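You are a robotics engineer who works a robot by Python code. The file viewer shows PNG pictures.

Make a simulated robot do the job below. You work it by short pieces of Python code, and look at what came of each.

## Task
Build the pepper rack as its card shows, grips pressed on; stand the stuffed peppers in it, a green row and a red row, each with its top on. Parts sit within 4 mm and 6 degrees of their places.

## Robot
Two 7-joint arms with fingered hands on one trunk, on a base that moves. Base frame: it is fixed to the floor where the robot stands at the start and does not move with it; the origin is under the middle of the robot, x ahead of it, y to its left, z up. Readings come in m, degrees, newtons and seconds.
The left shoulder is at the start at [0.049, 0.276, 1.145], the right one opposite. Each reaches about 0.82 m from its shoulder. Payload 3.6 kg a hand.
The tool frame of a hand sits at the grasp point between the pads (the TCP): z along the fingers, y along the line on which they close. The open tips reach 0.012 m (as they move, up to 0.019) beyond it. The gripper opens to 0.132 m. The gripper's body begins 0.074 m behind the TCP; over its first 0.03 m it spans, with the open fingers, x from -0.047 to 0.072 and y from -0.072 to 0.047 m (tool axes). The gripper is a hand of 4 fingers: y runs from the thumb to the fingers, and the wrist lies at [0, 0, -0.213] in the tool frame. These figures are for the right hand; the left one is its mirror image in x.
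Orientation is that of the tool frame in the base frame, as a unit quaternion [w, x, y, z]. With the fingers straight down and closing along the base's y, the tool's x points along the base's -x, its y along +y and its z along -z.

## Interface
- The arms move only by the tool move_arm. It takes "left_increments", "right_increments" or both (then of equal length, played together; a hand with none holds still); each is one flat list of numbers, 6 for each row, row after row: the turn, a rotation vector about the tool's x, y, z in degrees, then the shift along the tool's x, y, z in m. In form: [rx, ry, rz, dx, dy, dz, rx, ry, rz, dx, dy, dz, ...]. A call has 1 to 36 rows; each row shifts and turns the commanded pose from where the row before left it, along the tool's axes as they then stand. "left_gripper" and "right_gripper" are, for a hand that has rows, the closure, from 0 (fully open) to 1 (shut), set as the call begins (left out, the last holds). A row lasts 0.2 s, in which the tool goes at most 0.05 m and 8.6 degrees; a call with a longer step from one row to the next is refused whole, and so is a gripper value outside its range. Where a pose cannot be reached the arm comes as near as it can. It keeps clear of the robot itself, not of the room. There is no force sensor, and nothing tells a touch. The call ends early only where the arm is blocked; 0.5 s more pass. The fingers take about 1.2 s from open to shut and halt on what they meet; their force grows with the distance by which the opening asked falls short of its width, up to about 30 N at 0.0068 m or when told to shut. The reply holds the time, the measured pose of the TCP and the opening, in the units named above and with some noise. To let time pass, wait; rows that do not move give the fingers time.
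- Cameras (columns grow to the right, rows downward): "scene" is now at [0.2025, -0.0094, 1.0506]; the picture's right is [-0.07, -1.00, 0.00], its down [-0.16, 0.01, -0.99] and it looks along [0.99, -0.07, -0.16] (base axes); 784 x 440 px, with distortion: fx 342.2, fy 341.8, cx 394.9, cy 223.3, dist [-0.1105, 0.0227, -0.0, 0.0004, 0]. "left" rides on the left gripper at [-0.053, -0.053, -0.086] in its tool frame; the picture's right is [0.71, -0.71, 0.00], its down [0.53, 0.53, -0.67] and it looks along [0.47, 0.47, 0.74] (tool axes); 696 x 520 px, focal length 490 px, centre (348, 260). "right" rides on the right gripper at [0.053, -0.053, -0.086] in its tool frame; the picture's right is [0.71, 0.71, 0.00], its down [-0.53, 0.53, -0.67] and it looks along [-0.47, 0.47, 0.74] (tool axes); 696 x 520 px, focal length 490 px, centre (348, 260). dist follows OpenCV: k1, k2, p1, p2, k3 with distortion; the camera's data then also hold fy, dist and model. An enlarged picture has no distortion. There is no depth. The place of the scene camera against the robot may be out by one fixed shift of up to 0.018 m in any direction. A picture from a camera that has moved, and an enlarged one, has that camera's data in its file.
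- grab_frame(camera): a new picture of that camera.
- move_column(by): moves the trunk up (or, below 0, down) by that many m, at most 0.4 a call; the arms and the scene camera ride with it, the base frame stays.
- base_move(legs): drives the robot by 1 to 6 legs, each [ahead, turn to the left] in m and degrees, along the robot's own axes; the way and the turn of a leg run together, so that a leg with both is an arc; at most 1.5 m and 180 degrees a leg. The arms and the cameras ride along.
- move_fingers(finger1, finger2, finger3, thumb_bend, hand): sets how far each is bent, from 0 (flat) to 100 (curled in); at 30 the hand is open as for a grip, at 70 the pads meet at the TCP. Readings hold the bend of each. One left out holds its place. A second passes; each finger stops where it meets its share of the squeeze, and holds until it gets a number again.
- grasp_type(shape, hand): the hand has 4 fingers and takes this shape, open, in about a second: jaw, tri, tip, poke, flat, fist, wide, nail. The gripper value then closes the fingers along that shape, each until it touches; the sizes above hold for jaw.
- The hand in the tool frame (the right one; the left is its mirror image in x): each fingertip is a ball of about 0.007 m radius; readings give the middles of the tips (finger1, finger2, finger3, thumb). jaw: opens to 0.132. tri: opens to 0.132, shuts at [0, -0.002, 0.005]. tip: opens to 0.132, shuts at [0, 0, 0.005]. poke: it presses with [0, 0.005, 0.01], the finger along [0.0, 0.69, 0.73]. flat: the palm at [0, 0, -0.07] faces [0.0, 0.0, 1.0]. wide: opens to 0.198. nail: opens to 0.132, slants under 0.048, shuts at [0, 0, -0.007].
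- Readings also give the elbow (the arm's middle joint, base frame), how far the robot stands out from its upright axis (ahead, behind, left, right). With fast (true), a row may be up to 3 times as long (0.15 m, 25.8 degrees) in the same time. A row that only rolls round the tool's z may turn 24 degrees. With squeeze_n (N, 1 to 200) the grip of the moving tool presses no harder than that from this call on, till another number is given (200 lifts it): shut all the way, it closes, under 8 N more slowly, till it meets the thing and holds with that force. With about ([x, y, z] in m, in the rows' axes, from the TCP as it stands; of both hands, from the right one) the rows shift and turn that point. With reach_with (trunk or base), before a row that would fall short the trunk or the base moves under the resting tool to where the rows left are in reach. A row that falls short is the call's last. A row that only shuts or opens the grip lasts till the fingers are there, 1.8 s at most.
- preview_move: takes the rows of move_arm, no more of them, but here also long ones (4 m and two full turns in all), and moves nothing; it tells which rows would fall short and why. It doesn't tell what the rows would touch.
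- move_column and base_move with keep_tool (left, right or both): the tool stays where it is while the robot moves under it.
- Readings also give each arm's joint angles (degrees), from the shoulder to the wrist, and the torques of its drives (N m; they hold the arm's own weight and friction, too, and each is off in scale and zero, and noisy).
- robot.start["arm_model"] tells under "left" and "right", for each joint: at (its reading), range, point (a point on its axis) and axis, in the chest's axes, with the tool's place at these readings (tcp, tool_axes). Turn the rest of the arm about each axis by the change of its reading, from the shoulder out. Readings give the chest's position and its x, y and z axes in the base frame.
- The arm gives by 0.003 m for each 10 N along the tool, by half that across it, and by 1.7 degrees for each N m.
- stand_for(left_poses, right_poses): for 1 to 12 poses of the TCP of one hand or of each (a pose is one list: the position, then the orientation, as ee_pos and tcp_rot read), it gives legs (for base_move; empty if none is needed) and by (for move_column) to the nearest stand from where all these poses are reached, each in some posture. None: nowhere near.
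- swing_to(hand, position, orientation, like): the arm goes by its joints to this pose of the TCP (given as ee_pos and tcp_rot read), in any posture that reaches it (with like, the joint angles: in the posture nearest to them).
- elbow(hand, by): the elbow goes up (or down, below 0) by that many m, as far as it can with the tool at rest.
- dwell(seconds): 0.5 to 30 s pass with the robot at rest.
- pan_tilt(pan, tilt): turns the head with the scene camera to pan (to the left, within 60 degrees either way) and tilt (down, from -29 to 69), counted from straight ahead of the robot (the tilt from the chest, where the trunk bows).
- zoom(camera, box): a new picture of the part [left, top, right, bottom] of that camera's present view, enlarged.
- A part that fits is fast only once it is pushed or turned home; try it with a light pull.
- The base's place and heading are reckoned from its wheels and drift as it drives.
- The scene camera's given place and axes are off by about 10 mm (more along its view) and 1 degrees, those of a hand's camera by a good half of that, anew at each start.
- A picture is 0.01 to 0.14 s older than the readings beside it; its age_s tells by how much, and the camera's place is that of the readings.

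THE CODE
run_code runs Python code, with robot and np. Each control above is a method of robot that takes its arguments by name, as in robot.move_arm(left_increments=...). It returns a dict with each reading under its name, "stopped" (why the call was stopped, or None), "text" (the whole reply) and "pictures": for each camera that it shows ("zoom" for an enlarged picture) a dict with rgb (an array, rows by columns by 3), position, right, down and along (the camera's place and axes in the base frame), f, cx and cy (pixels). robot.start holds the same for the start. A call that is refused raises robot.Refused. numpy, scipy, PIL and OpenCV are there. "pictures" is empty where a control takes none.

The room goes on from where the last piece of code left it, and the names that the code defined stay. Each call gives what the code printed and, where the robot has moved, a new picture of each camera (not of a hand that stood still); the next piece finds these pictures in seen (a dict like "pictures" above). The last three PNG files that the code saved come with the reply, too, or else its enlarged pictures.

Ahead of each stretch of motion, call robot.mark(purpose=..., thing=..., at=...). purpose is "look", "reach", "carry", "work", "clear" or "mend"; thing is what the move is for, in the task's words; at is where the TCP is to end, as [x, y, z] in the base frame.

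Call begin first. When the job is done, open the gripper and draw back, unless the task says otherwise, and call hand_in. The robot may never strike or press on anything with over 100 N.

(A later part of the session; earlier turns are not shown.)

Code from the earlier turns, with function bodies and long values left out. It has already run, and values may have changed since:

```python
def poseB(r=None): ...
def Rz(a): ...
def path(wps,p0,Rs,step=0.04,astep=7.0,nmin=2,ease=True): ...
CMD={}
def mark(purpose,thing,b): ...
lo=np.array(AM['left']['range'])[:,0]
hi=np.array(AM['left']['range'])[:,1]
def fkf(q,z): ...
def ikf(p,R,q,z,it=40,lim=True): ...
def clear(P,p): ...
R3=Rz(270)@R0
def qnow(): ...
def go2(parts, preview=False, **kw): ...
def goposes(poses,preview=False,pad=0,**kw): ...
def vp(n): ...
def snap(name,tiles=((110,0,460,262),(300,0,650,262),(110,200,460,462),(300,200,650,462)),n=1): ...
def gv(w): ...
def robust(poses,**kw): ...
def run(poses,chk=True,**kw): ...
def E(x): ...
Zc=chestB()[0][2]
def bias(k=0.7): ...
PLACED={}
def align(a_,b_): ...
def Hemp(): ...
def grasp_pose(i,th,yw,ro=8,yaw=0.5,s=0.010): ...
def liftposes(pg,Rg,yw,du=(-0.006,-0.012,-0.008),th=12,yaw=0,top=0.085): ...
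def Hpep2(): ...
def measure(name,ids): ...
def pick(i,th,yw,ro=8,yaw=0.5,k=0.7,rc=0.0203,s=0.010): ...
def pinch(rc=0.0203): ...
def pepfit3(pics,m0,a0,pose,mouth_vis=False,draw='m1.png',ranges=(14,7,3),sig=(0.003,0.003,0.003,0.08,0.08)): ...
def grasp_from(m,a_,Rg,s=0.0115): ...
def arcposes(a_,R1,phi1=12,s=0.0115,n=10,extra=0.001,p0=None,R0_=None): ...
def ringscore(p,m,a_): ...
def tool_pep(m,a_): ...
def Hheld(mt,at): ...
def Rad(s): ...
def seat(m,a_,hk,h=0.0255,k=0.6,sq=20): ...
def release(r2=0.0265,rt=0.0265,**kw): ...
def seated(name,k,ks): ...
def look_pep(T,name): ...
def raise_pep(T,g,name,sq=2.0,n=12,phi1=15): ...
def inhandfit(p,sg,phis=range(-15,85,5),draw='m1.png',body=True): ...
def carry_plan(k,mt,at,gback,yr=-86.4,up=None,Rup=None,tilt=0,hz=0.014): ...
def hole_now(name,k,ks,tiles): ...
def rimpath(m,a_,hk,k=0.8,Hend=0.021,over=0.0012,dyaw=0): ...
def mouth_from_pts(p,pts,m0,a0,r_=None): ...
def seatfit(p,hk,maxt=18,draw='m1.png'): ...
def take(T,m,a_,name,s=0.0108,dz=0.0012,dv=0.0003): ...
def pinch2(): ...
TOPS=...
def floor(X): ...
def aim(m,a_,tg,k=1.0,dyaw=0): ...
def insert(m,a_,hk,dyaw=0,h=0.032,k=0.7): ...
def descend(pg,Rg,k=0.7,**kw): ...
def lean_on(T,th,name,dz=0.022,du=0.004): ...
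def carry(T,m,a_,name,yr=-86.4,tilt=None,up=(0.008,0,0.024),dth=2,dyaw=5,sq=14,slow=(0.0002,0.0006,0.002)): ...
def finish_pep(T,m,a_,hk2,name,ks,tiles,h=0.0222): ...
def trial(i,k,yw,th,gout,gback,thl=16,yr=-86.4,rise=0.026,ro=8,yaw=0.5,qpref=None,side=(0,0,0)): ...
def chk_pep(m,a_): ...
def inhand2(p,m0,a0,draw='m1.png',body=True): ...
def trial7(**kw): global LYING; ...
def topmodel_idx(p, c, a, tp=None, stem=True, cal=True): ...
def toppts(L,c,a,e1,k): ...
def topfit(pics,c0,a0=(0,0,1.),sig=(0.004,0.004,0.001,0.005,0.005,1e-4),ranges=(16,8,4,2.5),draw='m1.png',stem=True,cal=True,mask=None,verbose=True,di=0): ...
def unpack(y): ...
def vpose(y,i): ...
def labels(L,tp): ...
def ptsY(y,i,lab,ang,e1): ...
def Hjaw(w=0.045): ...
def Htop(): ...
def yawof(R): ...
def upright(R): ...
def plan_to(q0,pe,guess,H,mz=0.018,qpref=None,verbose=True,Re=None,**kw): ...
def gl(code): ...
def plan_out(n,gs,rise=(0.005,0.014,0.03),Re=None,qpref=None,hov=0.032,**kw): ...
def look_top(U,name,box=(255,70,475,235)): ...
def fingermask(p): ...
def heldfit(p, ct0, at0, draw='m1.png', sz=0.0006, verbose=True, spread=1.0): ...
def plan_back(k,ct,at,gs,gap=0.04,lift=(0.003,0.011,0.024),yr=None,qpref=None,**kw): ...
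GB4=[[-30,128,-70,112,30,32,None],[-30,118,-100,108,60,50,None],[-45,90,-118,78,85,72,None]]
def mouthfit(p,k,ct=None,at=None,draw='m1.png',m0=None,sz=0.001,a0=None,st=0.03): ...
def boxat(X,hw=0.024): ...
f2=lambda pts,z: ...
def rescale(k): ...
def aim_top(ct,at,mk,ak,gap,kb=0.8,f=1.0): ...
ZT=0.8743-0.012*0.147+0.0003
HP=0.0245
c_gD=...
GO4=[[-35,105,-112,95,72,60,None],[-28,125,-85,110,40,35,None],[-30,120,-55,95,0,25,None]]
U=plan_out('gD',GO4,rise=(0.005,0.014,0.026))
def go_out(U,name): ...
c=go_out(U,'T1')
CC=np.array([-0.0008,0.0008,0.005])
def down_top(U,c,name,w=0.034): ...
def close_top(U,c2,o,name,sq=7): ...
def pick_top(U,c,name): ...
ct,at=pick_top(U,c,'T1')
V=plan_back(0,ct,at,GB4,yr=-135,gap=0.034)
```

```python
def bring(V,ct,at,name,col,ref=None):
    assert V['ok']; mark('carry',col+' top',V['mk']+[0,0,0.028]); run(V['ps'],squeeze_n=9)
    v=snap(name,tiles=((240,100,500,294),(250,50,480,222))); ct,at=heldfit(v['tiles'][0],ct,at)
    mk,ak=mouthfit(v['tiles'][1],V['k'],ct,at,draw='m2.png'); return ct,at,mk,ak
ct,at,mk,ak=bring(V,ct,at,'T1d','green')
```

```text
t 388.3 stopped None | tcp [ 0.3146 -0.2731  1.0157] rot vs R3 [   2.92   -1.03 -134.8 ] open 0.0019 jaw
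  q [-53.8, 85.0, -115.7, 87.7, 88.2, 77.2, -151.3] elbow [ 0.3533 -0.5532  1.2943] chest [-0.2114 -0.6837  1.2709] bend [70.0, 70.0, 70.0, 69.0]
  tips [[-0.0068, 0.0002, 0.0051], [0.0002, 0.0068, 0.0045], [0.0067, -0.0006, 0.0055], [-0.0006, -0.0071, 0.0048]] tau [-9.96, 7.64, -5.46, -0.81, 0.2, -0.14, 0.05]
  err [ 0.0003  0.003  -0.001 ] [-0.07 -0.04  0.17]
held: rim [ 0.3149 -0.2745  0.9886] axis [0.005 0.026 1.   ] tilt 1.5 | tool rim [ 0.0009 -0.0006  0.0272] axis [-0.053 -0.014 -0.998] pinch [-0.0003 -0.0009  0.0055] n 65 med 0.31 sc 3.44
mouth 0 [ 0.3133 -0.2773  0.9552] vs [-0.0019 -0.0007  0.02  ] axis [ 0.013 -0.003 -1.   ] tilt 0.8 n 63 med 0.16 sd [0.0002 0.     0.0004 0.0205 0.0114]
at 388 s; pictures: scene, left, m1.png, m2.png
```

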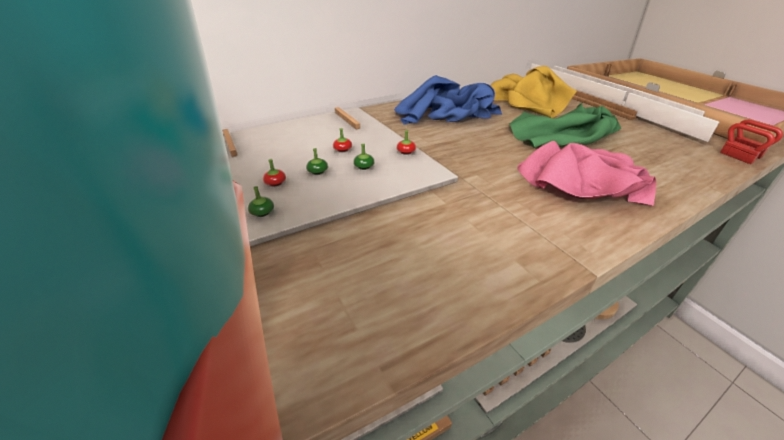

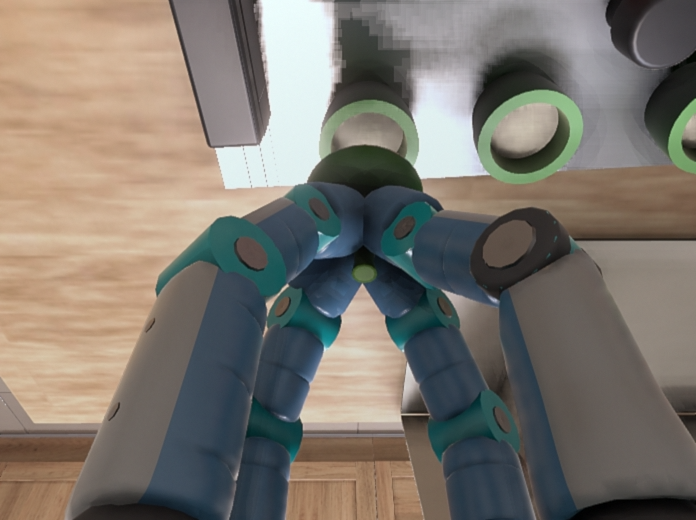

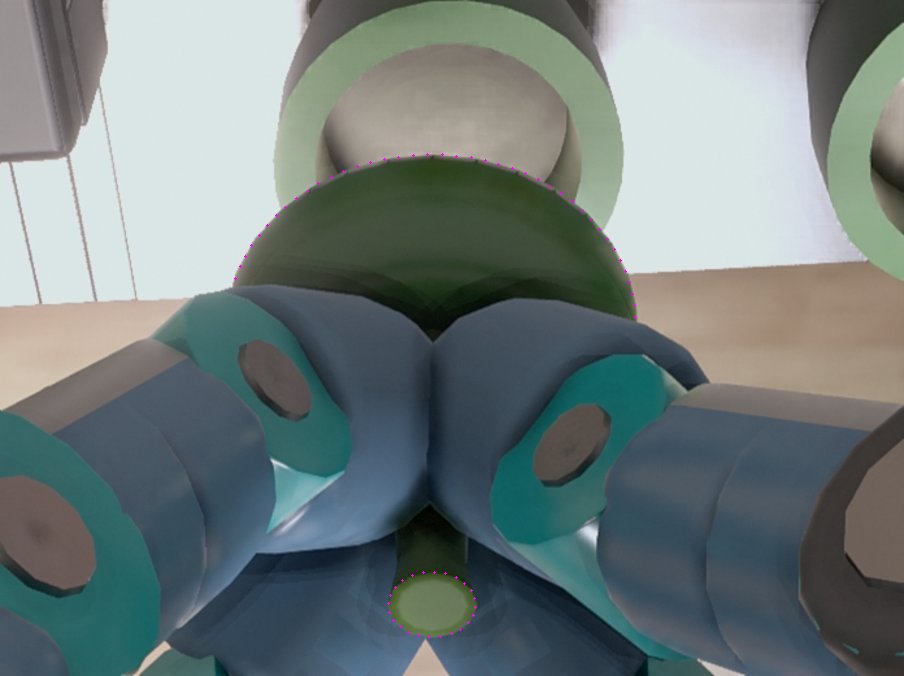

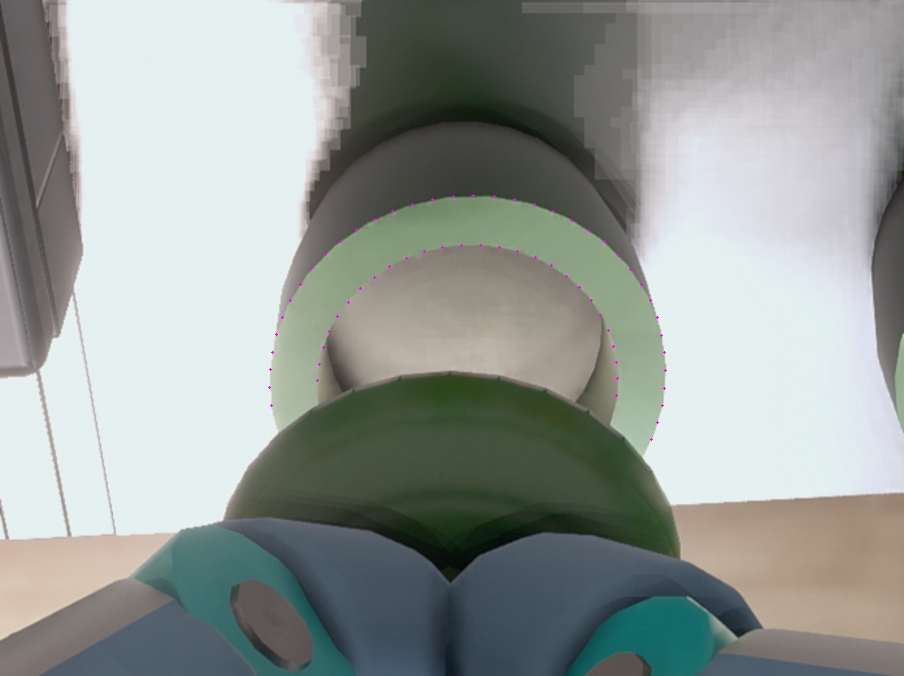

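```python
def lower1(k,ct,at,mk,ak,name,gap=0.0105):
    pt,Rt=aim_top(ct,at,mk,ak,gap,kb=0.8)
    ps=path([(np.r_[pt[:2],pt[2]+0.008],Rt),(pt,Rt)],CMD['p'],CMD['R'],0.008,2.5,ease=False); assert robust(ps,verbose=False); run(ps)
    v=snap(name,tiles=((240,90,500,284),)); ct,at=heldfit(v['tiles'][0],ct,at,draw=None)
    mk,a2=mouthfit(v['tiles'][0],k,ct,at,m0=mk,draw='m2.png',st=0.005,a0=ak,sz=0.0006); d=CMD['est']+poseB()[1]@ct-mk; print('rim-mouth',d.round(4)); return ct,at,mk,d
def lower2(k,ct,at,mk,ak,d,name,gap=0.0027,kl=0.65):
    pt=CMD['p']+np.r_[-kl*d[:2],gap-d[2]]
    ps=path([(np.r_[pt[:2],0.55*CMD['p'][2]+0.45*pt[2]],None),(pt,None)],CMD['p'],CMD['R'],0.003,2.5,ease=False); run(ps,squeeze_n=4)
    v=snap(name,tiles=((240,90,500,284),)); ct,at=heldfit(v['tiles'][0],ct,at)
    d=CMD['est']+poseB()[1]@ct-mk; print('rim-mouth',d.round(4)); return ct,at,d
ct,at,mk,d=lower1(0,ct,at,mk,ak,'T1e')
if np.hypot(*d[:2])<0.002: ct,at,d=lower2(0,ct,at,mk,ak,d,'T1f')
```

```text
t 389.3 stopped None | tcp [ 0.3114 -0.2749  0.9929] rot vs R3 [   4.18    0.07 -134.88] open 0.0019 jaw
  q [-51.8, 84.6, -114.5, 89.2, 90.4, 73.1, -153.2] elbow [ 0.3535 -0.5534  1.2842] chest [-0.2113 -0.6838  1.2709] bend [70.0, 70.0, 70.0, 69.0]
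  tips [[-0.0068, 0.0002, 0.0051], [0.0002, 0.0068, 0.0045], [0.0067, -0.0006, 0.0055], [-0.0006, -0.0071, 0.0048]] tau [-9.14, 8.17, -5.32, -0.71, 0.16, -0.16, 0.08]
  err [-0.0008  0.0041 -0.0007] [-0.29  0.03  0.09]
held: rim [ 0.3136 -0.2761  0.9658] axis [-0.009  0.004  1.   ] tilt 0.6 | tool rim [ 0.0006 -0.001   0.0272] axis [-0.049 -0.012 -0.999] pinch [-0.0005 -0.0012  0.0055] n 58 med 0.17 sc 3.09
mouth 0 [ 0.3136 -0.2768  0.9551] vs [-0.0016 -0.0002  0.0199] axis [ 0.013 -0.003 -1.   ] tilt 0.8 n 28 med 0.2 sd [0.0002 0.0001 0.0005 0.005  0.005 ]
rim-mouth [-0.      0.0007  0.0107]
t 390.4 stopped None | tcp [ 0.3114 -0.2795  0.9857] rot vs R3 [   4.21    0.21 -134.78] open 0.002 jaw
  q [-51.2, 84.4, -114.1, 89.5, 90.8, 72.2, -153.5] elbow [ 0.3556 -0.5539  1.286 ] chest [-0.2115 -0.6839  1.2709] bend [69.0, 69.0, 69.0, 69.0]
  tips [[-0.0066, 0.0002, 0.006], [0.0002, 0.0068, 0.0045], [0.0081, -0.0005, 0.0053], [0.0, -0.0082, 0.0046]] tau [-8.88, 8.1, -5.3, -0.95, 0.13, -0.08, 0.05]
  err [-0.0009 -0.0001  0.0001] [-0.18  0.05  0.18]
held: rim [ 0.3134 -0.2795  0.9587] axis [-0.01   0.001  1.   ] tilt 0.6 | tool rim [ 0.0007 -0.0008  0.0272] axis [-0.048 -0.012 -0.999] pinch [-0.0003 -0.0011  0.0055] n 57 med 0.14 sc 3.26
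rim-mouth [-0.0002 -0.0026  0.0036]
at 390 s; pictures: scene, left, m2.png, m1.png
```

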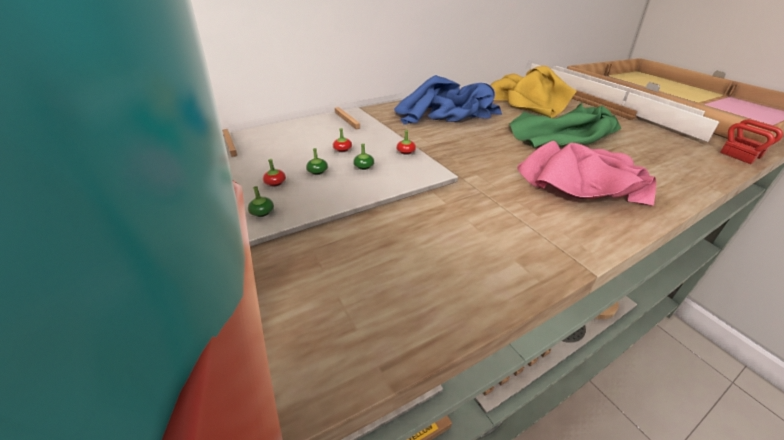

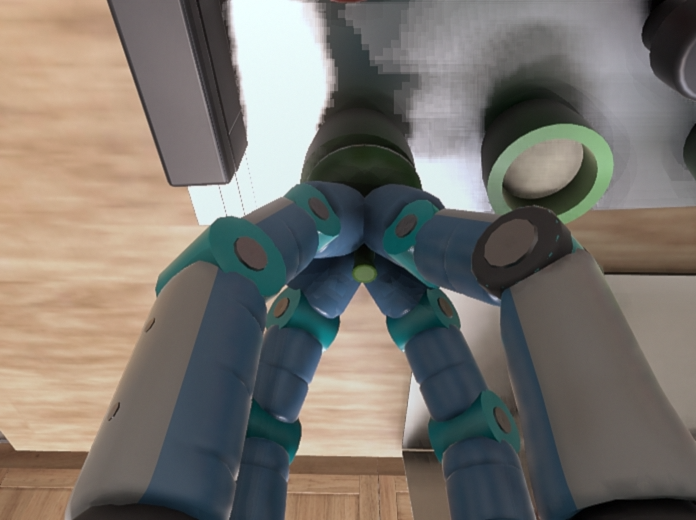

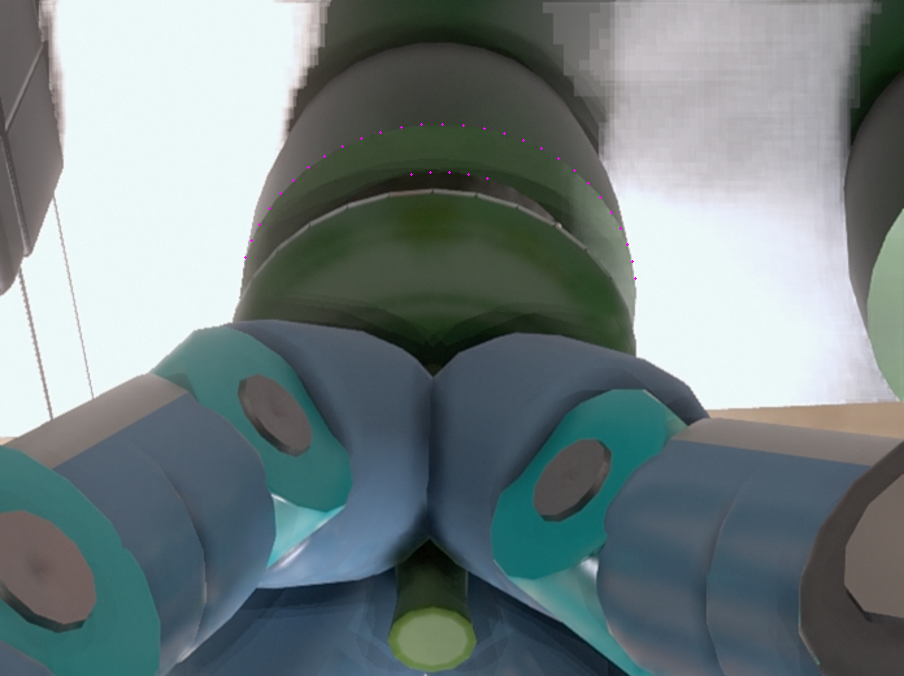

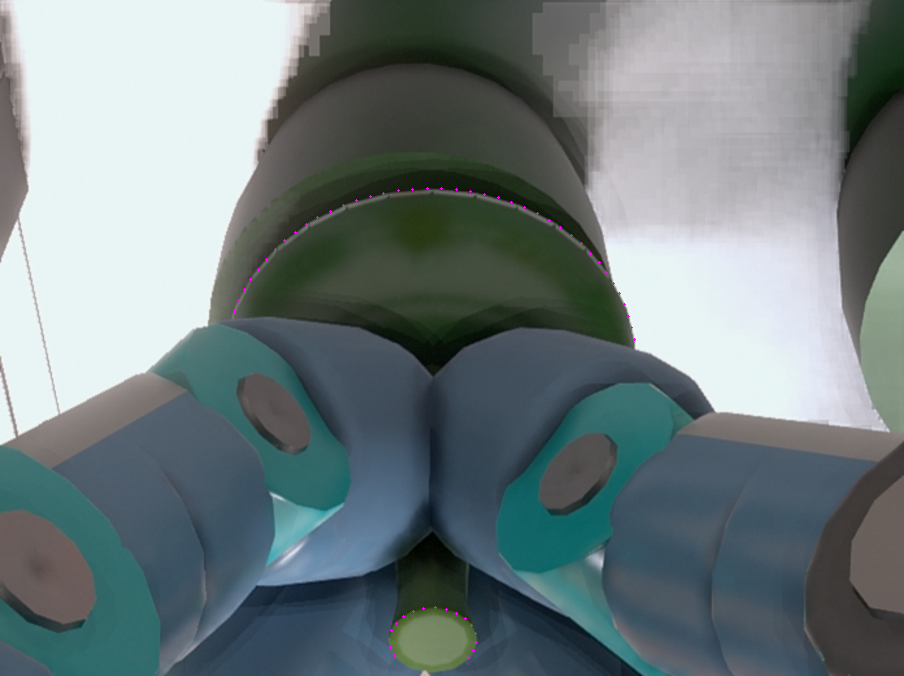

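```python
p=vp('T1f')[1]; m2_,a2_=mouthfit(p,0,ct,at,m0=mk,draw='m2.png',st=0.005,a0=ak,sz=0.0003); d=CMD['est']+poseB()[1]@ct-m2_; print(d)
m1_,a1_=mouthfit(vp('T1e')[0],1,draw=None); m1b,a1b=mouthfit(vp('T1f')[0],1,draw=None); print(m1b-m1_)
```

```text
mouth 0 [ 0.317  -0.2786  0.9551] vs [ 0.0018 -0.002   0.0199] axis [ 0.013 -0.003 -1.   ] tilt 0.8 n 13 med 1.0 sd [0.0002 0.0001 0.0003 0.005  0.005 ]
[-0.0037 -0.0008  0.0036]
mouth 1 [ 0.3171 -0.3301  0.9552] vs [-0.0014 -0.0005  0.02  ] axis [ 0.01  -0.015 -1.   ] tilt 1.0 n 107 med 0.16 sd [0.0001 0.0001 0.0002 0.0052 0.0048]
mouth 1 [ 0.3176 -0.3314  0.9548] vs [-0.0009 -0.0018  0.0196] axis [ 0.008 -0.015 -1.   ] tilt 1.0 n 96 med 0.25 sd [0.0001 0.0001 0.0003 0.0057 0.0057]
[ 0.0005 -0.0013 -0.0004]
at 390 s; pictures: m2.png
```

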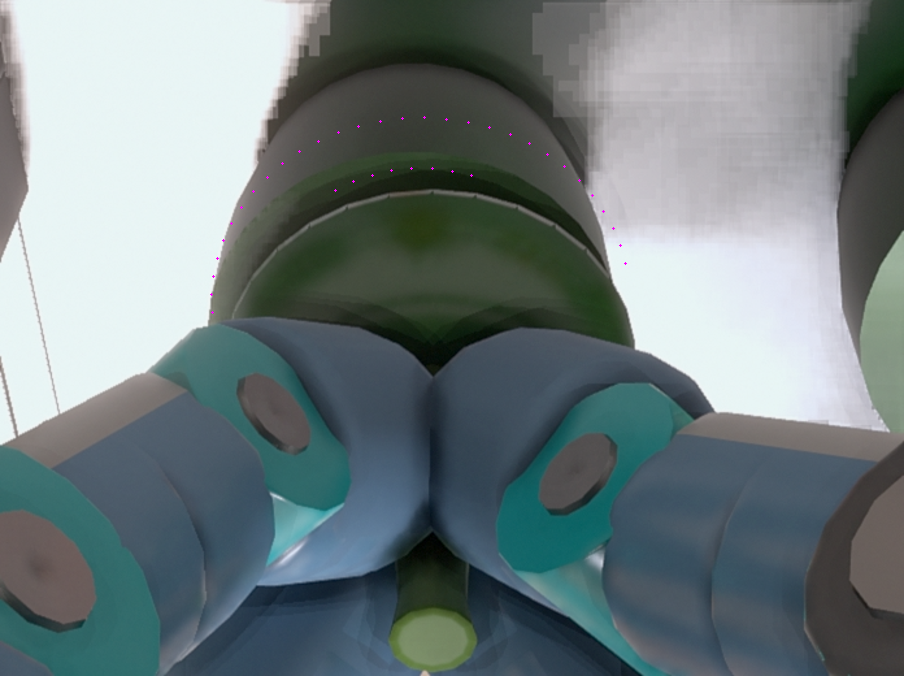

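```python
mk=mk+(m1b-m1_)
run([(CMD['p']+[0.0003,0.0007,-0.0008],CMD['R']),(CMD['p']+[0.0005,0.0012,-0.0018],CMD['R'])])
v=snap('T1g',tiles=((240,90,500,284),)); ct,at=heldfit(v['tiles'][0],ct,at); m1c,a1c=mouthfit(v['full'],1,draw=None); mk=mk+(m1c-m1b); d=CMD['est']+poseB()[1]@ct-mk; print(d)
```

```text
t 391.0 stopped None | tcp [ 0.3112 -0.2758  0.9837] rot vs R3 [   4.18    0.07 -134.88] open 0.0021 jaw
  q [-51.2, 84.0, -114.0, 89.0, 90.9, 72.1, -153.4] elbow [ 0.3532 -0.5527  1.283 ] chest [-0.2114 -0.6837  1.2709] bend [69.0, 69.0, 69.0, 69.0]
  tips [[-0.0066, 0.0002, 0.006], [-0.0007, 0.0075, 0.0055], [0.0081, -0.0005, 0.0053], [0.0, -0.0082, 0.0046]] tau [-9.79, 8.44, -5.3, -0.82, 0.2, -0.14, 0.01]
  err [-0.0016  0.0025 -0.0001] [-0.29  0.03  0.09]
held: rim [ 0.3131 -0.2768  0.9566] axis [-0.014  0.01   1.   ] tilt 1.0 | tool rim [ 0.0006 -0.0009  0.0272] axis [-0.051 -0.004 -0.999] pinch [-0.0005 -0.001   0.0055] n 57 med 0.19 sc 3.15
mouth 1 [ 0.3171 -0.3299  0.9547] vs [-0.0014 -0.0004  0.0195] axis [ 0.01  -0.015 -1.   ] tilt 1.0 n 96 med 0.18 sd [0.0001 0.0001 0.0003 0.005  0.0051]
[-0.0006 -0.0001  0.002 ]
at 391 s; pictures: scene, m1.png
```

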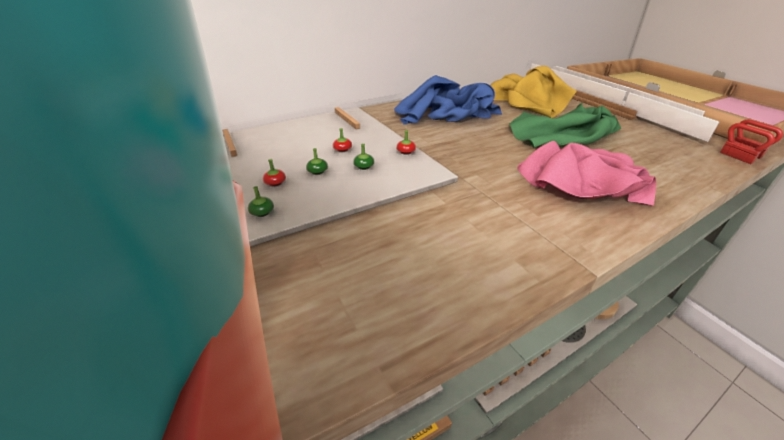

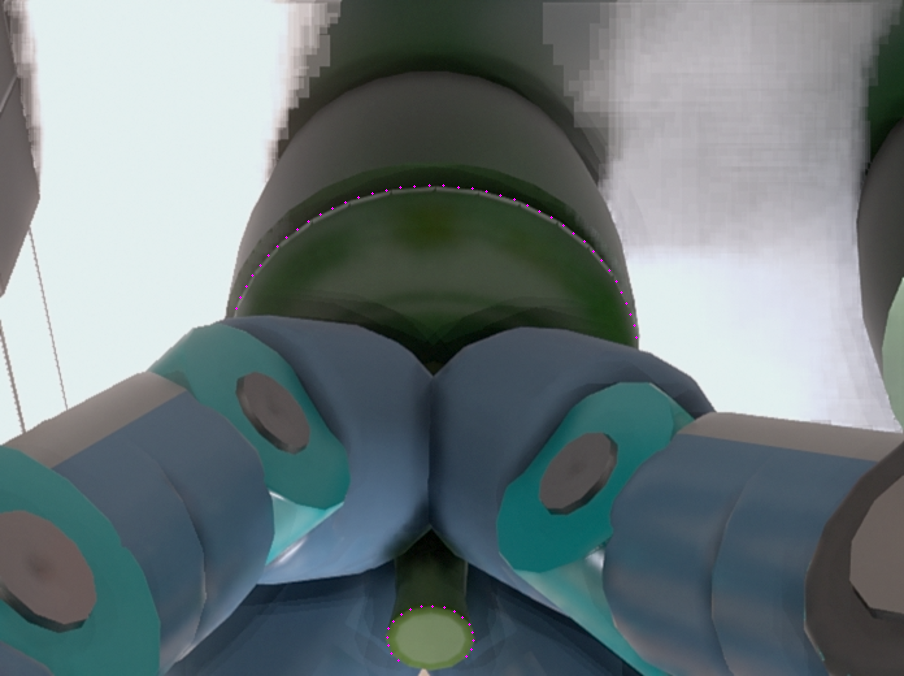

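```python
def letgo(k,mk,name,col):
    mark('clear',col+' top',CMD['p']+[0,0,0.026]); goposes([(CMD['p'],CMD['R'])],left_gripper=gv(0.05),squeeze_n=40)
    v=snap(name,tiles=((240,90,500,284),)); p=v['tiles'][0]
    c4,a4,inl,x=topfit([p],mk,sig=(0.002,0.002,0.003,0.06,0.06,1e-5),ranges=(12,6,3,2)); print('rim-mouth',(c4-mk).round(4)); PLACED[k]=0.988; return c4,a4
c4,a4=letgo(0,mk,'T1h','green')
```

```text
t 392.6 stopped None | tcp [ 0.3114 -0.2759  0.984 ] rot vs R3 [   4.18    0.07 -134.88] open 0.048 jaw
  q [-51.2, 84.1, -114.0, 89.1, 90.9, 72.1, -153.4] elbow [ 0.3536 -0.5541  1.2841] chest [-0.2114 -0.6838  1.2709] bend [55.0, 55.0, 55.0, 55.0]
  tips [[-0.0319, -0.0001, 0.0059], [0.0002, 0.0312, 0.0062], [0.0311, -0.0004, 0.0062], [-0.0009, -0.0312, 0.0053]] tau [-9.33, 8.39, -5.56, -0.83, 0.16, -0.11, 0.08]
  err [-0.0014  0.0024  0.0002] [-0.29  0.03  0.09]
top [ 0.3117 -0.2769  0.9538] axis [-0.     0.004  1.   ] tilt 0.2 k 1.0 n 128 inl 113 med 0.33
rim-mouth [-0.0019 -0.0002 -0.0007]
at 393 s; pictures: scene, left, m1.png
```

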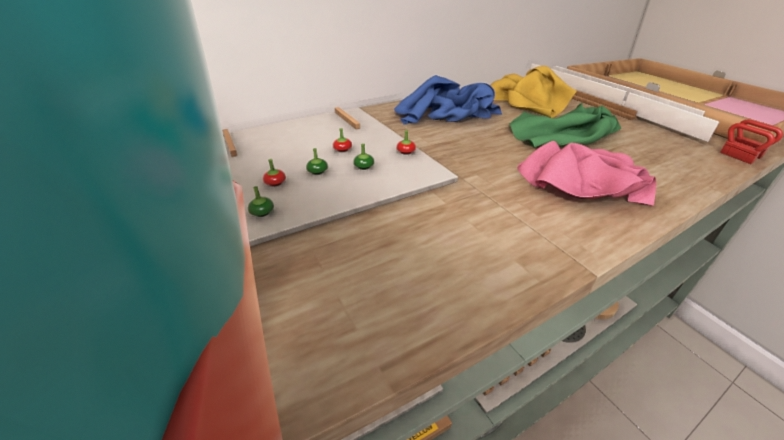

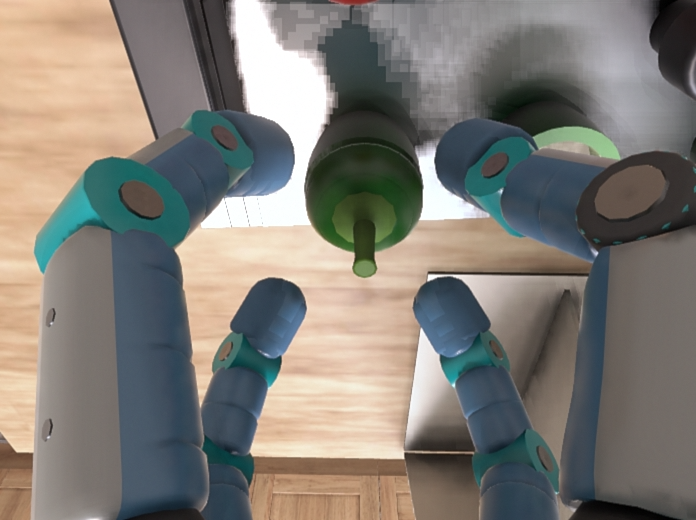

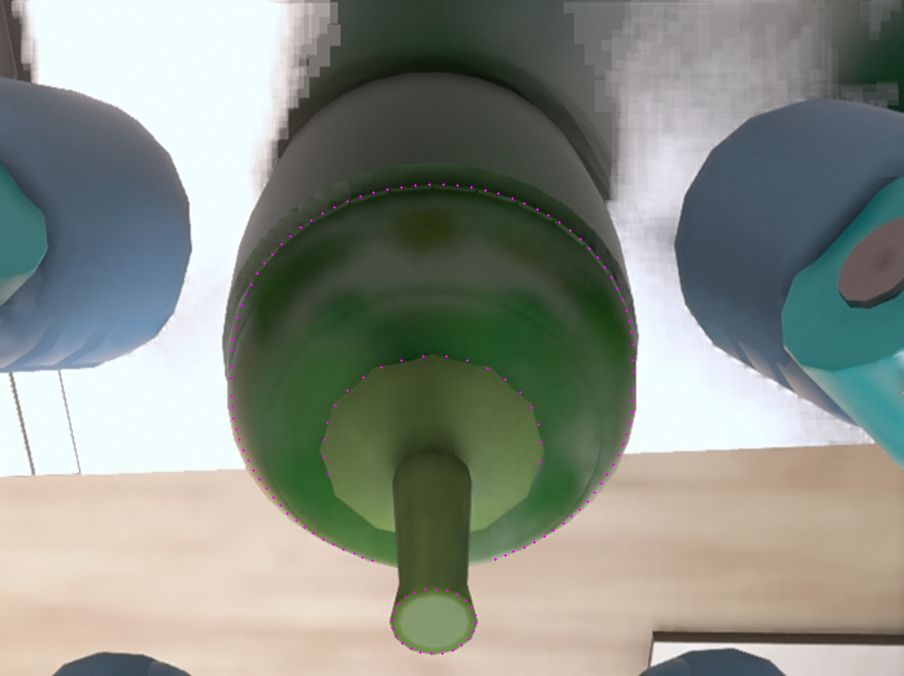

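```python
def manifold(pg,Re,q0,step=8,n=22):
    out=[]
    for sgn in (1,-1):
        q,e,P=ikf(pg,Re,np.array(q0,float),Zc); nprev=None
        for i in range(n):
            J=fkf(q,Zc)[3]; u_,sv,vt=np.linalg.svd(J); nn=vt[-1]
            if nprev is None: nn=nn*np.sign(nn[0])*sgn
            elif nn@nprev<0: nn=-nn
            nprev=nn; out.append((sgn*i,q.copy(),np.minimum(q-lo,hi-q).min(),sv[-1],clear(P,pg),e))
            q,e,P=ikf(pg,Re,q+step*nn,Zc)
            if e>0.002: break
    for o in sorted(out,key=lambda o:o[0])[::2]: print(o[0],o[1].round(0),'mar',round(o[2]),'sv',o[3].round(3),np.round(o[4],3))
for n in ('gC','rC'):
    print(n); manifold(np.r_[TOPS[n],ZT+HP+0.005],Rz(180)@R3,[-50,125,-20,125,20,0,-90],step=14)
```

```text
gC
-21 [-66. 135.  -5. 130.  30. -15. -89.] mar 0 sv 0.075 [0.086 0.227 0.082]
-19 [-66. 135.  -5. 130.  30. -15. -89.] mar 0 sv 0.075 [0.086 0.227 0.082]
-17 [-66. 135.  -5. 130.  30. -15. -89.] mar 0 sv 0.075 [0.086 0.227 0.082]
-15 [-66. 135.  -5. 130.  30. -15. -89.] mar 0 sv 0.075 [0.086 0.227 0.082]
-13 [-66. 135.  -5. 130.  30. -15. -89.] mar 0 sv 0.075 [0.086 0.227 0.082]
-11 [-66. 135.  -5. 130.  30. -15. -89.] mar 0 sv 0.075 [0.086 0.227 0.082]
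-9 [-66. 135.  -5. 130.  30. -15. -89.] mar 0 sv 0.075 [0.086 0.227 0.082]
-7 [-66. 135.  -5. 130.  30. -15. -89.] mar 0 sv 0.075 [0.086 0.227 0.082]
-5 [-66. 135.  -5. 130.  30. -15. -89.] mar 0 sv 0.075 [0.086 0.227 0.082]
-3 [-66. 135.  -5. 130.  30. -15. -89.] mar 0 sv 0.075 [0.086 0.227 0.082]
-1 [-66. 135.  -5. 130.  30. -15. -89.] mar 0 sv 0.075 [0.086 0.227 0.082]
0 [-66. 135.  -5. 130.  30. -15. -89.] mar 0 sv 0.075 [0.086 0.227 0.082]
2 [ -65.  127.   -2.  130.   47.  -20. -109.] mar 1 sv 0.052 [0.086 0.209 0.085]
4 [ -66.  118.    5.  130.   56.  -28. -124.] mar 0 sv 0.027 [0.086 0.192 0.098]
6 [ -66.  118.    5.  130.   56.  -28. -124.] mar 0 sv 0.027 [0.086 0.192 0.098]
8 [ -66.  118.    5.  130.   56.  -28. -124.] mar 0 sv 0.027 [0.086 0.192 0.098]
10 [ -66.  118.    5.  130.   56.  -28. -124.] mar 0 sv 0.027 [0.086 0.192 0.098]
12 [ -66.  118.    5.  130.   56.  -28. -124.] mar 0 sv 0.027 [0.086 0.192 0.098]
14 [ -66.  118.    5.  130.   56.  -28. -124.] mar 0 sv 0.027 [0.086 0.192 0.098]
16 [ -66.  118.    5.  130.   56.  -28. -124.] mar 0 sv 0.027 [0.086 0.192 0.098]
18 [ -66.  118.    5.  130.   56.  -28. -124.] mar 0 sv 0.027 [0.086 0.192 0.098]
20 [ -66.  118.    5.  130.   56.  -28. -124.] mar 0 sv 0.027 [0.086 0.192 0.098]
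rC
-21 [-66. 137.  -8. 115. -73.   4.  14.] mar 0 sv 0.033 [0.117 0.212 0.081]
-19 [-66. 137.  -8. 115. -73.   4.  14.] mar 0 sv 0.033 [0.117 0.212 0.081]
-17 [-66. 137.  -8. 115. -73.   4.  14.] mar 0 sv 0.033 [0.117 0.212 0.081]
-15 [-66. 137.  -8. 115. -73.   4.  14.] mar 0 sv 0.033 [0.117 0.212 0.081]
-13 [-66. 137.  -8. 115. -73.   4.  14.] mar 0 sv 0.033 [0.117 0.212 0.081]
-11 [-66. 137.  -8. 115. -73.   4.  14.] mar 0 sv 0.033 [0.117 0.212 0.081]
-9 [-66. 137.  -8. 115. -73.   4.  14.] mar 0 sv 0.033 [0.117 0.212 0.081]
-7 [-66. 137.  -8. 115. -73.   4.  14.] mar 0 sv 0.033 [0.117 0.212 0.081]
-5 [-66. 137.  -8. 115. -73.   4.  14.] mar 0 sv 0.033 [0.117 0.212 0.081]
-3 [-66. 137.  -8. 115. -73.   4.  14.] mar 0 sv 0.033 [0.117 0.212 0.081]
-1 [-66. 137.  -8. 115. -73.   4.  14.] mar 0 sv 0.033 [0.117 0.212 0.081]
0 [-66. 137.  -8. 115. -72.   4.  13.] mar 0 sv 0.033 [0.117 0.212 0.081]
2 [-64. 128.  -4. 116. -88.  13.  24.] mar 2 sv 0.026 [0.115 0.211 0.082]
4 [-66. 116.   7. 115. -95.  27.  23.] mar 0 sv 0.034 [0.112 0.188 0.102]
6 [-66. 115.   8. 115. -95.  27.  23.] mar 0 sv 0.034 [0.112 0.188 0.102]
8 [-66. 115.   8. 115. -95.  27.  23.] mar 0 sv 0.034 [0.112 0.188 0.102]
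10 [-66. 115.   8. 115. -95.  27.  23.] mar 0 sv 0.034 [0.112 0.188 0.102]
12 [-66. 115.   8. 115. -95.  27.  23.] mar 0 sv 0.034 [0.112 0.188 0.102]
14 [-66. 115.   8. 115. -95.  27.  23.] mar 0 sv 0.034 [0.112 0.188 0.102]
16 [-66. 115.   8. 115. -95.  27.  23.] mar 0 sv 0.034 [0.112 0.188 0.102]
18 [-66. 115.   8. 115. -95.  27.  23.] mar 0 sv 0.034 [0.112 0.188 0.102]
20 [-66. 115.   8. 115. -95.  27.  23.] mar 0 sv 0.034 [0.112 0.188 0.102]
at 393 s; pictures: none, as the robot has not moved
```

```python
seeds=[[-30,125,-50,120,20,10,-90],[-10,130,-70,120,30,10,-90],[-20,105,-20,115,-90,45,0],[10,110,-50,115,-80,40,0],[-45,125,-25,125,20,0,-90],[20,120,-80,120,-50,30,0],[-20,135,-50,125,-30,5,-30]]
for n in ('gC','rC'):
  for tu,tv in [(0,0),(6,0),(10,0),(0,6),(0,-6),(6,6),(6,-6),(0,-10)]:
    zt=-np.array([np.tan(np.radians(tu)),np.tan(np.radians(tv)),1.]); zt/=np.linalg.norm(zt); Re=align(np.array([0,0,-1.]),zt)@Rz(180)@R3; pg=np.r_[TOPS[n],ZT+HP]-0.005*zt; L=[]
    for s_ in seeds:
        q,e,P=ikf(pg,Re,np.array(s_,float),Zc)
        if e<0.001: L.append((np.minimum(q-lo,hi-q).min(),np.linalg.svd(fkf(q,Zc)[3])[1][-1],q,clear(P,pg)))
    L.sort(key=lambda l:-l[0]); print(n,tu,tv,[(round(l[0]),l[1].round(3),l[2].round(0).astype(int).tolist(),round(l[3][2],2)) for l in L[:2]])
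```

```text
gC 0 0 [(12, np.float64(0.057), [-32, 108, -24, 132, -120, 37, 47], np.float64(0.12)), (11, np.float64(0.063), [-1, 110, -57, 133, -122, 36, 48], np.float64(0.12))]
gC 6 0 [(16, np.float64(0.049), [-36, 111, -23, 128, -106, 28, 33], np.float64(0.11)), (14, np.float64(0.05), [-2, 111, -58, 130, -107, 28, 33], np.float64(0.11))]
gC 10 0 [(19, np.float64(0.042), [-37, 112, -23, 125, -92, 24, 20], np.float64(0.11)), (17, np.float64(0.045), [-2, 111, -58, 127, -94, 25, 20], np.float64(0.11))]
gC 0 6 [(10, np.float64(0.043), [-33, 112, -30, 134, -138, 28, 63], np.float64(0.11)), (10, np.float64(0.046), [-27, 112, -36, 134, 42, -28, -118], np.float64(0.11))]
gC 0 -6 [(14, np.float64(0.067), [-26, 103, -24, 130, -110, 48, 37], np.float64(0.14)), (13, np.float64(0.076), [2, 107, -55, 131, -111, 44, 40], np.float64(0.13))]
gC 6 6 [(15, np.float64(0.026), [-47, 117, -19, 129, 50, -15, -123], np.float64(0.09)), (14, np.float64(0.03), [-36, 115, -29, 130, -126, 17, 52], np.float64(0.1))]
gC 6 -6 [(18, np.float64(0.063), [-29, 106, -24, 126, -98, 41, 26], np.float64(0.13)), (17, np.float64(0.067), [2, 108, -56, 127, -99, 38, 27], np.float64(0.12))]
gC 0 -10 [(16, np.float64(0.071), [-22, 100, -24, 128, -106, 56, 34], np.float64(0.16)), (15, np.float64(0.086), [4, 104, -54, 129, -106, 50, 36], np.float64(0.14))]
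rC 0 0 [(26, np.float64(0.06), [-31, 109, -23, 118, -98, 34, 22], np.float64(0.12)), (25, np.float64(0.059), [1, 110, -57, 119, -99, 33, 23], np.float64(0.11))]
rC 6 0 [(31, np.float64(0.049), [-32, 109, -23, 113, -80, 31, 5], np.float64(0.12)), (29, np.float64(0.055), [2, 110, -58, 115, -81, 30, 5], np.float64(0.11))]
rC 10 0 [(34, np.float64(0.046), [-32, 108, -23, 110, -69, 32, -7], np.float64(0.12)), (32, np.float64(0.057), [2, 110, -59, 112, -69, 31, -8], np.float64(0.12))]
rC 0 6 [(24, np.float64(0.036), [-38, 114, -23, 120, -107, 20, 32], np.float64(0.1)), (22, np.float64(0.041), [-2, 112, -58, 122, -109, 23, 31], np.float64(0.1))]
rC 0 -6 [(29, np.float64(0.069), [-23, 103, -24, 115, -95, 47, 18], np.float64(0.14)), (27, np.float64(0.077), [4, 107, -55, 117, -94, 43, 19], np.float64(0.13))]
rC 6 6 [(29, np.float64(0.03), [-36, 114, -26, 115, -78, 18, 2], np.float64(0.1)), (27, np.float64(0.036), [-1, 112, -60, 117, -82, 20, 4], np.float64(0.1))]
rC 6 -6 [(33, np.float64(0.064), [-25, 104, -23, 111, -83, 45, 6], np.float64(0.14)), (31, np.float64(0.074), [4, 107, -56, 113, -81, 41, 5], np.float64(0.13))]
rC 0 -10 [(30, np.float64(0.075), [-19, 100, -24, 114, -95, 56, 17], np.float64(0.16)), (29, np.float64(0.089), [6, 104, -54, 115, -92, 50, 17], np.float64(0.14))]
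at 393 s; pictures: none, as the robot has not moved
```

```python
print(qnow())
def tiltR(tu,tv,yw):
    zt=-np.array([np.tan(np.radians(tu)),np.tan(np.radians(tv)),1.]); zt/=np.linalg.norm(zt); return align(np.array([0,0,-1.]),zt)@Rz(yw)@R3
UU=[]
for gs in ([[-35,105,-112,100,75,60,-140],[-20,125,-80,120,50,20,-120],[-10,120,-55,128,50,-15,-100],[-10,110,-48,132,60,-36,-90]],
           [[-35,105,-112,100,70,60,-140],[-25,125,-80,105,30,40,-100],[-10,120,-55,112,-45,32,-60],[-8,110,-52,130,-115,36,-20]]):
    U=plan_out('gC',gs,rise=(0.005,0.014,0.026)); UU.append(U); print(np.c_[U['I']['p'],U['I']['Q'].round(0)][::3].round(3))
```

```text
[ -51.2   84.1 -114.    89.1   90.9   72.1 -153.4]
plan end [ -48.  134.  -18.  134.   46.  -15. -112.] {'hor': 0.59, 'zc': 0.01, 'card': 0.084, 'hcard': 0.148, 'wall': 0.139, 'shelf': 0.04, 'mar': 9.519, 'tilt': 9.749, 'sv': 0.047, 'len': 0.588, 'err': 0.0, 'cost': 19.736}
  sim n 26 [ -65.  129.   -3.  130.   43.  -19. -111.] mar 1 dq 13 err 0.0 clr [0.084 0.171 0.039]
  sim n 26 [ -66.  131.   -3.  129.   44.  -17. -111.] mar 0 dq 13 err 0.0072 clr [0.084 0.171 0.036]
  sim n 26 [ -62.  127.   -4.  130.   47.  -20. -117.] mar 4 dq 12 err 0.0 clr [0.084 0.171 0.042]
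 ok False yaw 173.0 n 19 clr [0.013 0.039 0.057 0.054 0.044 0.03  0.014 0.041 0.075 0.069 0.065 0.061 0.058 0.056 0.053 0.05  0.038 0.016 0.015]
[[   0.313   -0.278    1.01   -52.      86.    -115.      91.      90.      74.    -154.   ]
 [   0.323   -0.349    1.03   -48.     100.    -115.     104.      84.      70.    -141.   ]
 [   0.332   -0.426    1.023  -42.     112.    -111.     114.      78.      61.    -135.   ]
 [   0.343   -0.507    0.997  -35.     121.    -101.     120.      72.      46.    -130.   ]
 [   0.349   -0.589    0.972  -32.     127.     -87.     123.      62.      32.    -120.   ]
 [   0.347   -0.671    0.955  -32.     131.     -68.     125.      48.      19.    -117.   ]
 [   0.333   -0.753    0.943  -37.     133.     -47.     128.      38.       6.    -118.   ]
 [   0.294   -0.815    0.935  -45.     134.     -26.     133.      42.     -10.    -114.   ]]
plan end [ -32.  122.  -28.  135. -118.   26. -158.] {'hor': 0.464, 'zc': 0.01, 'card': 0.084, 'hcard': 0.105, 'wall': 0.106, 'shelf': 0.056, 'mar': 8.522, 'tilt': 28.392, 'sv': 0.049, 'len': 0.599, 'err': 0.0, 'cost': 28.864}
  sim n 48 [ -31.  109.  -25.  132. -120.   37. -164.] mar 8 dq 7 err 0.0001 clr [0.084 0.093 0.057]
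  sim n 48 [ -20.  108.  -37.  132. -121.   37. -163.] mar 8 dq 8 err 0.0 clr [0.084 0.093 0.06 ]
  sim n 48 [ -60.  115.    1.  131. -121.   31. -158.] mar 6 dq 11 err 0.0001 clr [0.084 0.093 0.052]
 ok True yaw -30.0 n 41 clr [0.013 0.039 0.05  0.046 0.04  0.03  0.021 0.014 0.013 0.014 0.013 0.024 0.026 0.039 0.053 0.06  0.057 0.055 0.053 0.051 0.05  0.049 0.047 0.046
 0.046 0.045 0.045 0.045 0.045 0.045 0.045 0.046 0.033 0.034 0.032 0.024 0.019 0.016 0.017 0.016 0.015]
[[   0.313   -0.278    1.01   -52.      86.    -115.      91.      90.      74.    -154.   ]
 [   0.335   -0.359    1.028  -46.     100.    -115.      99.      76.      70.    -142.   ]
 [   0.35    -0.452    1.013  -37.     112.    -108.     102.      57.      62.    -138.   ]
 [   0.364   -0.547    0.981  -28.     119.     -93.     103.      29.      50.    -142.   ]
 [   0.362   -0.634    0.954  -25.     122.     -71.     107.      -7.      40.    -143.   ]
 [   0.348   -0.718    0.945  -27.     124.     -48.     116.     -47.      35.    -144.   ]
 [   0.326   -0.786    0.943  -31.     125.     -31.     126.     -83.      33.    -147.   ]
 [   0.292   -0.821    0.936  -32.     123.     -28.     133.    -110.      28.    -155.   ]]
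at 393 s; pictures: none, as the robot has not moved
```

```python
UU=[]
for tu,tv,yw,fam in [(5,0,150,'A'),(6,4,150,'A'),(3,-4,150,'B'),(3,-4,100,'B')]:
    Re=tiltR(tu,tv,yw); pg=np.r_[TOPS['gC'],ZT+HP+0.037]
    s_=[-12,112,-48,130,60,-30,-120] if fam=='A' else [-8,110,-50,130,-108,38,30]
    qe,e,P=ikf(pg,Re,np.array(s_,float),Zc); print(tu,tv,yw,fam,qe.round(0))
    gs=[[-35,105,-112,100,75,60,-140],[-18,125,-85,120,55,25,-130],[-12,125,-62,128,50,-8,qe[6]],list(qe)] if fam=='A' else [[-35,105,-112,100,70,60,-140],[-20,122,-88,108,25,42,-100],[-10,120,-62,115,-45,32,qe[6]-60],list(qe)]
    U=plan_out('gC',gs,rise=(0.005,0.014,0.026),Re=Re,qpref=qe); UU.append(U)
```

```text
5 0 150 A [ -35.  125.  -27.  132.   77.  -17. -172.]
plan end [ -47.  133.  -21.  131.   68.   -8. -159.] {'hor': 0.508, 'zc': 0.01, 'card': 0.095, 'hcard': 0.156, 'wall': 0.15, 'shelf': 0.039, 'mar': 12.534, 'tilt': 10.113, 'sv': 0.031, 'len': 0.607, 'err': 0.0, 'cost': 25.371}
  sim n 28 [ -62.  126.   -5.  127.   64.  -14. -158.] mar 4 dq 9 err 0.0 clr [0.091 0.164 0.039]
  sim n 28 [ -65.  128.   -3.  126.   59.  -12. -152.] mar 1 dq 11 err 0.0 clr [0.092 0.164 0.037]
  sim n 28 [ -56.  122.   -8.  128.   69.  -18. -166.] mar 6 dq 9 err 0.0 clr [0.09  0.164 0.04 ]
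 ok False yaw 150.0 n 21 clr [0.013 0.037 0.055 0.053 0.046 0.038 0.029 0.022 0.019 0.021 0.033 0.046 0.067 0.064 0.058 0.053 0.05  0.048 0.037 0.016 0.015]
6 4 150 A [ -19.  122.  -44.  134.   69.  -16. -169.]
plan end [ -35.  127.  -32.  133.   61.  -10. -158.] {'hor': 0.338, 'zc': 0.01, 'card': 0.095, 'hcard': 0.156, 'wall': 0.151, 'shelf': 0.039, 'mar': 10.976, 'tilt': 8.836, 'sv': 0.031, 'len': 0.597, 'err': 0.0, 'cost': 24.69}
  sim n 26 [ -43.  115.  -20.  129.   62.  -19. -165.] mar 7 dq 9 err 0.0 clr [0.091 0.163 0.039]
  sim n 26 [ -55.  116.   -9.  128.   60.  -18. -162.] mar 10 dq 11 err 0.0 clr [0.092 0.163 0.037]
  sim n 26 [ -34.  115.  -29.  130.   63.  -19. -166.] mar 6 dq 9 err 0.0001 clr [0.09  0.163 0.04 ]
 ok True yaw 150.0 n 19 clr [0.014 0.04  0.058 0.052 0.042 0.03  0.021 0.017 0.032 0.048 0.069 0.066 0.06  0.056 0.053 0.05  0.031 0.016 0.015]
3 -4 150 B [  -6.  116.  -48.  133. -101.   35.    3.]
plan end [ -10.  116.  -44.  133. -101.   34.    3.] {'hor': 0.25, 'zc': 0.01, 'card': 0.095, 'hcard': 0.156, 'wall': 0.061, 'shelf': 0.071, 'mar': 10.865, 'tilt': 31.86, 'sv': 0.061, 'len': 0.624, 'err': 0.0, 'cost': 31.34}
  sim n 31 [ -10.  108.  -45.  130. -107.   38.    6.] mar 11 dq 13 err 0.0001 clr [0.091 0.048 0.071]
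  sim n 31 [  -2.  108.  -53.  130. -109.   38.    6.] mar 11 dq 13 err 0.0 clr [0.092 0.048 0.074]
  sim n 31 [ -19.  109.  -35.  130. -106.   38.    5.] mar 11 dq 14 err 0.0001 clr [0.09  0.048 0.066]
 ok True yaw 150.0 n 24 clr [0.013 0.032 0.053 0.045 0.031 0.015 0.016 0.02  0.041 0.051 0.044 0.039 0.036 0.035 0.034 0.035 0.037 0.039 0.041 0.039 0.019 0.017 0.017 0.015]
3 -4 100 B [  -7.  116.  -47.  133. -101.   35.  -47.]
plan end [ -12.  117.  -43.  133. -101.   34.  -47.] {'hor': 0.224, 'zc': 0.01, 'card': 0.095, 'hcard': 0.156, 'wall': 0.076, 'shelf': 0.072, 'mar': 10.949, 'tilt': 35.66, 'sv': 0.061, 'len': 0.597, 'err': 0.0, 'cost': 29.066}
  sim n 34 [ -11.  108.  -43.  130. -107.   38.  -44.] mar 11 dq 11 err 0.0 clr [0.091 0.064 0.072]
  sim n 34 [  -4.  108.  -51.  129. -108.   38.  -44.] mar 11 dq 11 err 0.0 clr [0.092 0.064 0.075]
  sim n 34 [ -20.  109.  -34.  130. -106.   38.  -45.] mar 11 dq 11 err 0.0001 clr [0.09  0.064 0.068]
 ok True yaw 100.0 n 27 clr [0.012 0.03  0.053 0.051 0.041 0.03  0.017 0.014 0.034 0.049 0.063 0.056 0.05  0.046 0.042 0.04  0.039 0.038 0.038 0.038 0.038 0.039 0.04  0.034
 0.033 0.017 0.015]
at 393 s; pictures: none, as the robot has not moved
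```

```python
def plan_far(n,yw,seed,tu=0,tv=0,**kw):
    Re=tiltR(tu,tv,yw); pg=np.r_[TOPS[n],ZT+HP+0.037]; qe,e,P=ikf(pg,Re,np.array(seed,float),Zc); q=qnow(); print('qe',qe.round(0))
    f=lambda x:q[6]+(qe[6]-q[6])*x
    gs=[[-33,110,-108,102,68,56,f(0.1)],[-20,122,-85,105,22,42,f(0.35)],[-10,116,-58,0.5*(qe[3]+105),-48,38,f(0.7)],list(qe)]
    return plan_out(n,gs,rise=(0.005,0.014,0.026),Re=Re,qpref=qe,**kw)
U=plan_far('gC',150,[-6,116,-48,133,-101,35,3],2,-2)
if U['ok']: c=go_out(U,'T2')
```

```text
qe [  -7.  117.  -49.  135. -107.   33.    8.]
plan end [ -11.  117.  -44.  135. -107.   32.    9.] {'hor': 0.244, 'zc': 0.01, 'card': 0.094, 'hcard': 0.156, 'wall': 0.059, 'shelf': 0.067, 'mar': 9.447, 'tilt': 35.239, 'sv': 0.058, 'len': 0.62, 'err': 0.0, 'cost': 33.215}
  sim n 31 [ -11.  109.  -45.  131. -113.   36.   10.] mar 9 dq 14 err 0.0 clr [0.091 0.047 0.068]
  sim n 31 [  -4.  108.  -53.  131. -114.   36.   11.] mar 9 dq 13 err 0.0 clr [0.092 0.047 0.071]
  sim n 31 [ -21.  110.  -35.  131. -112.   36.   10.] mar 10 dq 15 err 0.0001 clr [0.09  0.047 0.062]
 ok True yaw 150.0 n 24 clr [0.011 0.022 0.052 0.049 0.044 0.031 0.016 0.02  0.043 0.066 0.058 0.051 0.046 0.043 0.042 0.042 0.043 0.044 0.046 0.048 0.047 0.022 0.018 0.015]
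t 398.5 stopped None | tcp [ 0.2762 -0.8273  0.9385] rot vs R3 [  3.05  -2.19 149.99] open 0.0487 jaw
  q [-14.2, 120.9, -42.3, 135.5, -104.8, 29.3, 8.2] elbow [ 0.349  -0.7211  1.4108] chest [-0.2115 -0.6848  1.2708] bend [54.0, 55.0, 55.0, 55.0]
  tips [[-0.0319, -0.0001, 0.0059], [0.0002, 0.0312, 0.0062], [0.0311, -0.0004, 0.0062], [-0.0001, -0.032, 0.0057]] tau [3.68, 9.62, 2.02, -0.17, 0.15, -0.22, 0.02]
  err [-0.0004  0.0002  0.0042] [ 0.14 -0.24  0.03]
top [ 0.2776 -0.8257  0.8738] axis [-0. -0.  1.] tilt 0.0 k 1.0 n 135 inl 116 med 0.56
use [ 0.2775 -0.8255  0.8733]
at 398 s; pictures: scene, left, m1.png
```

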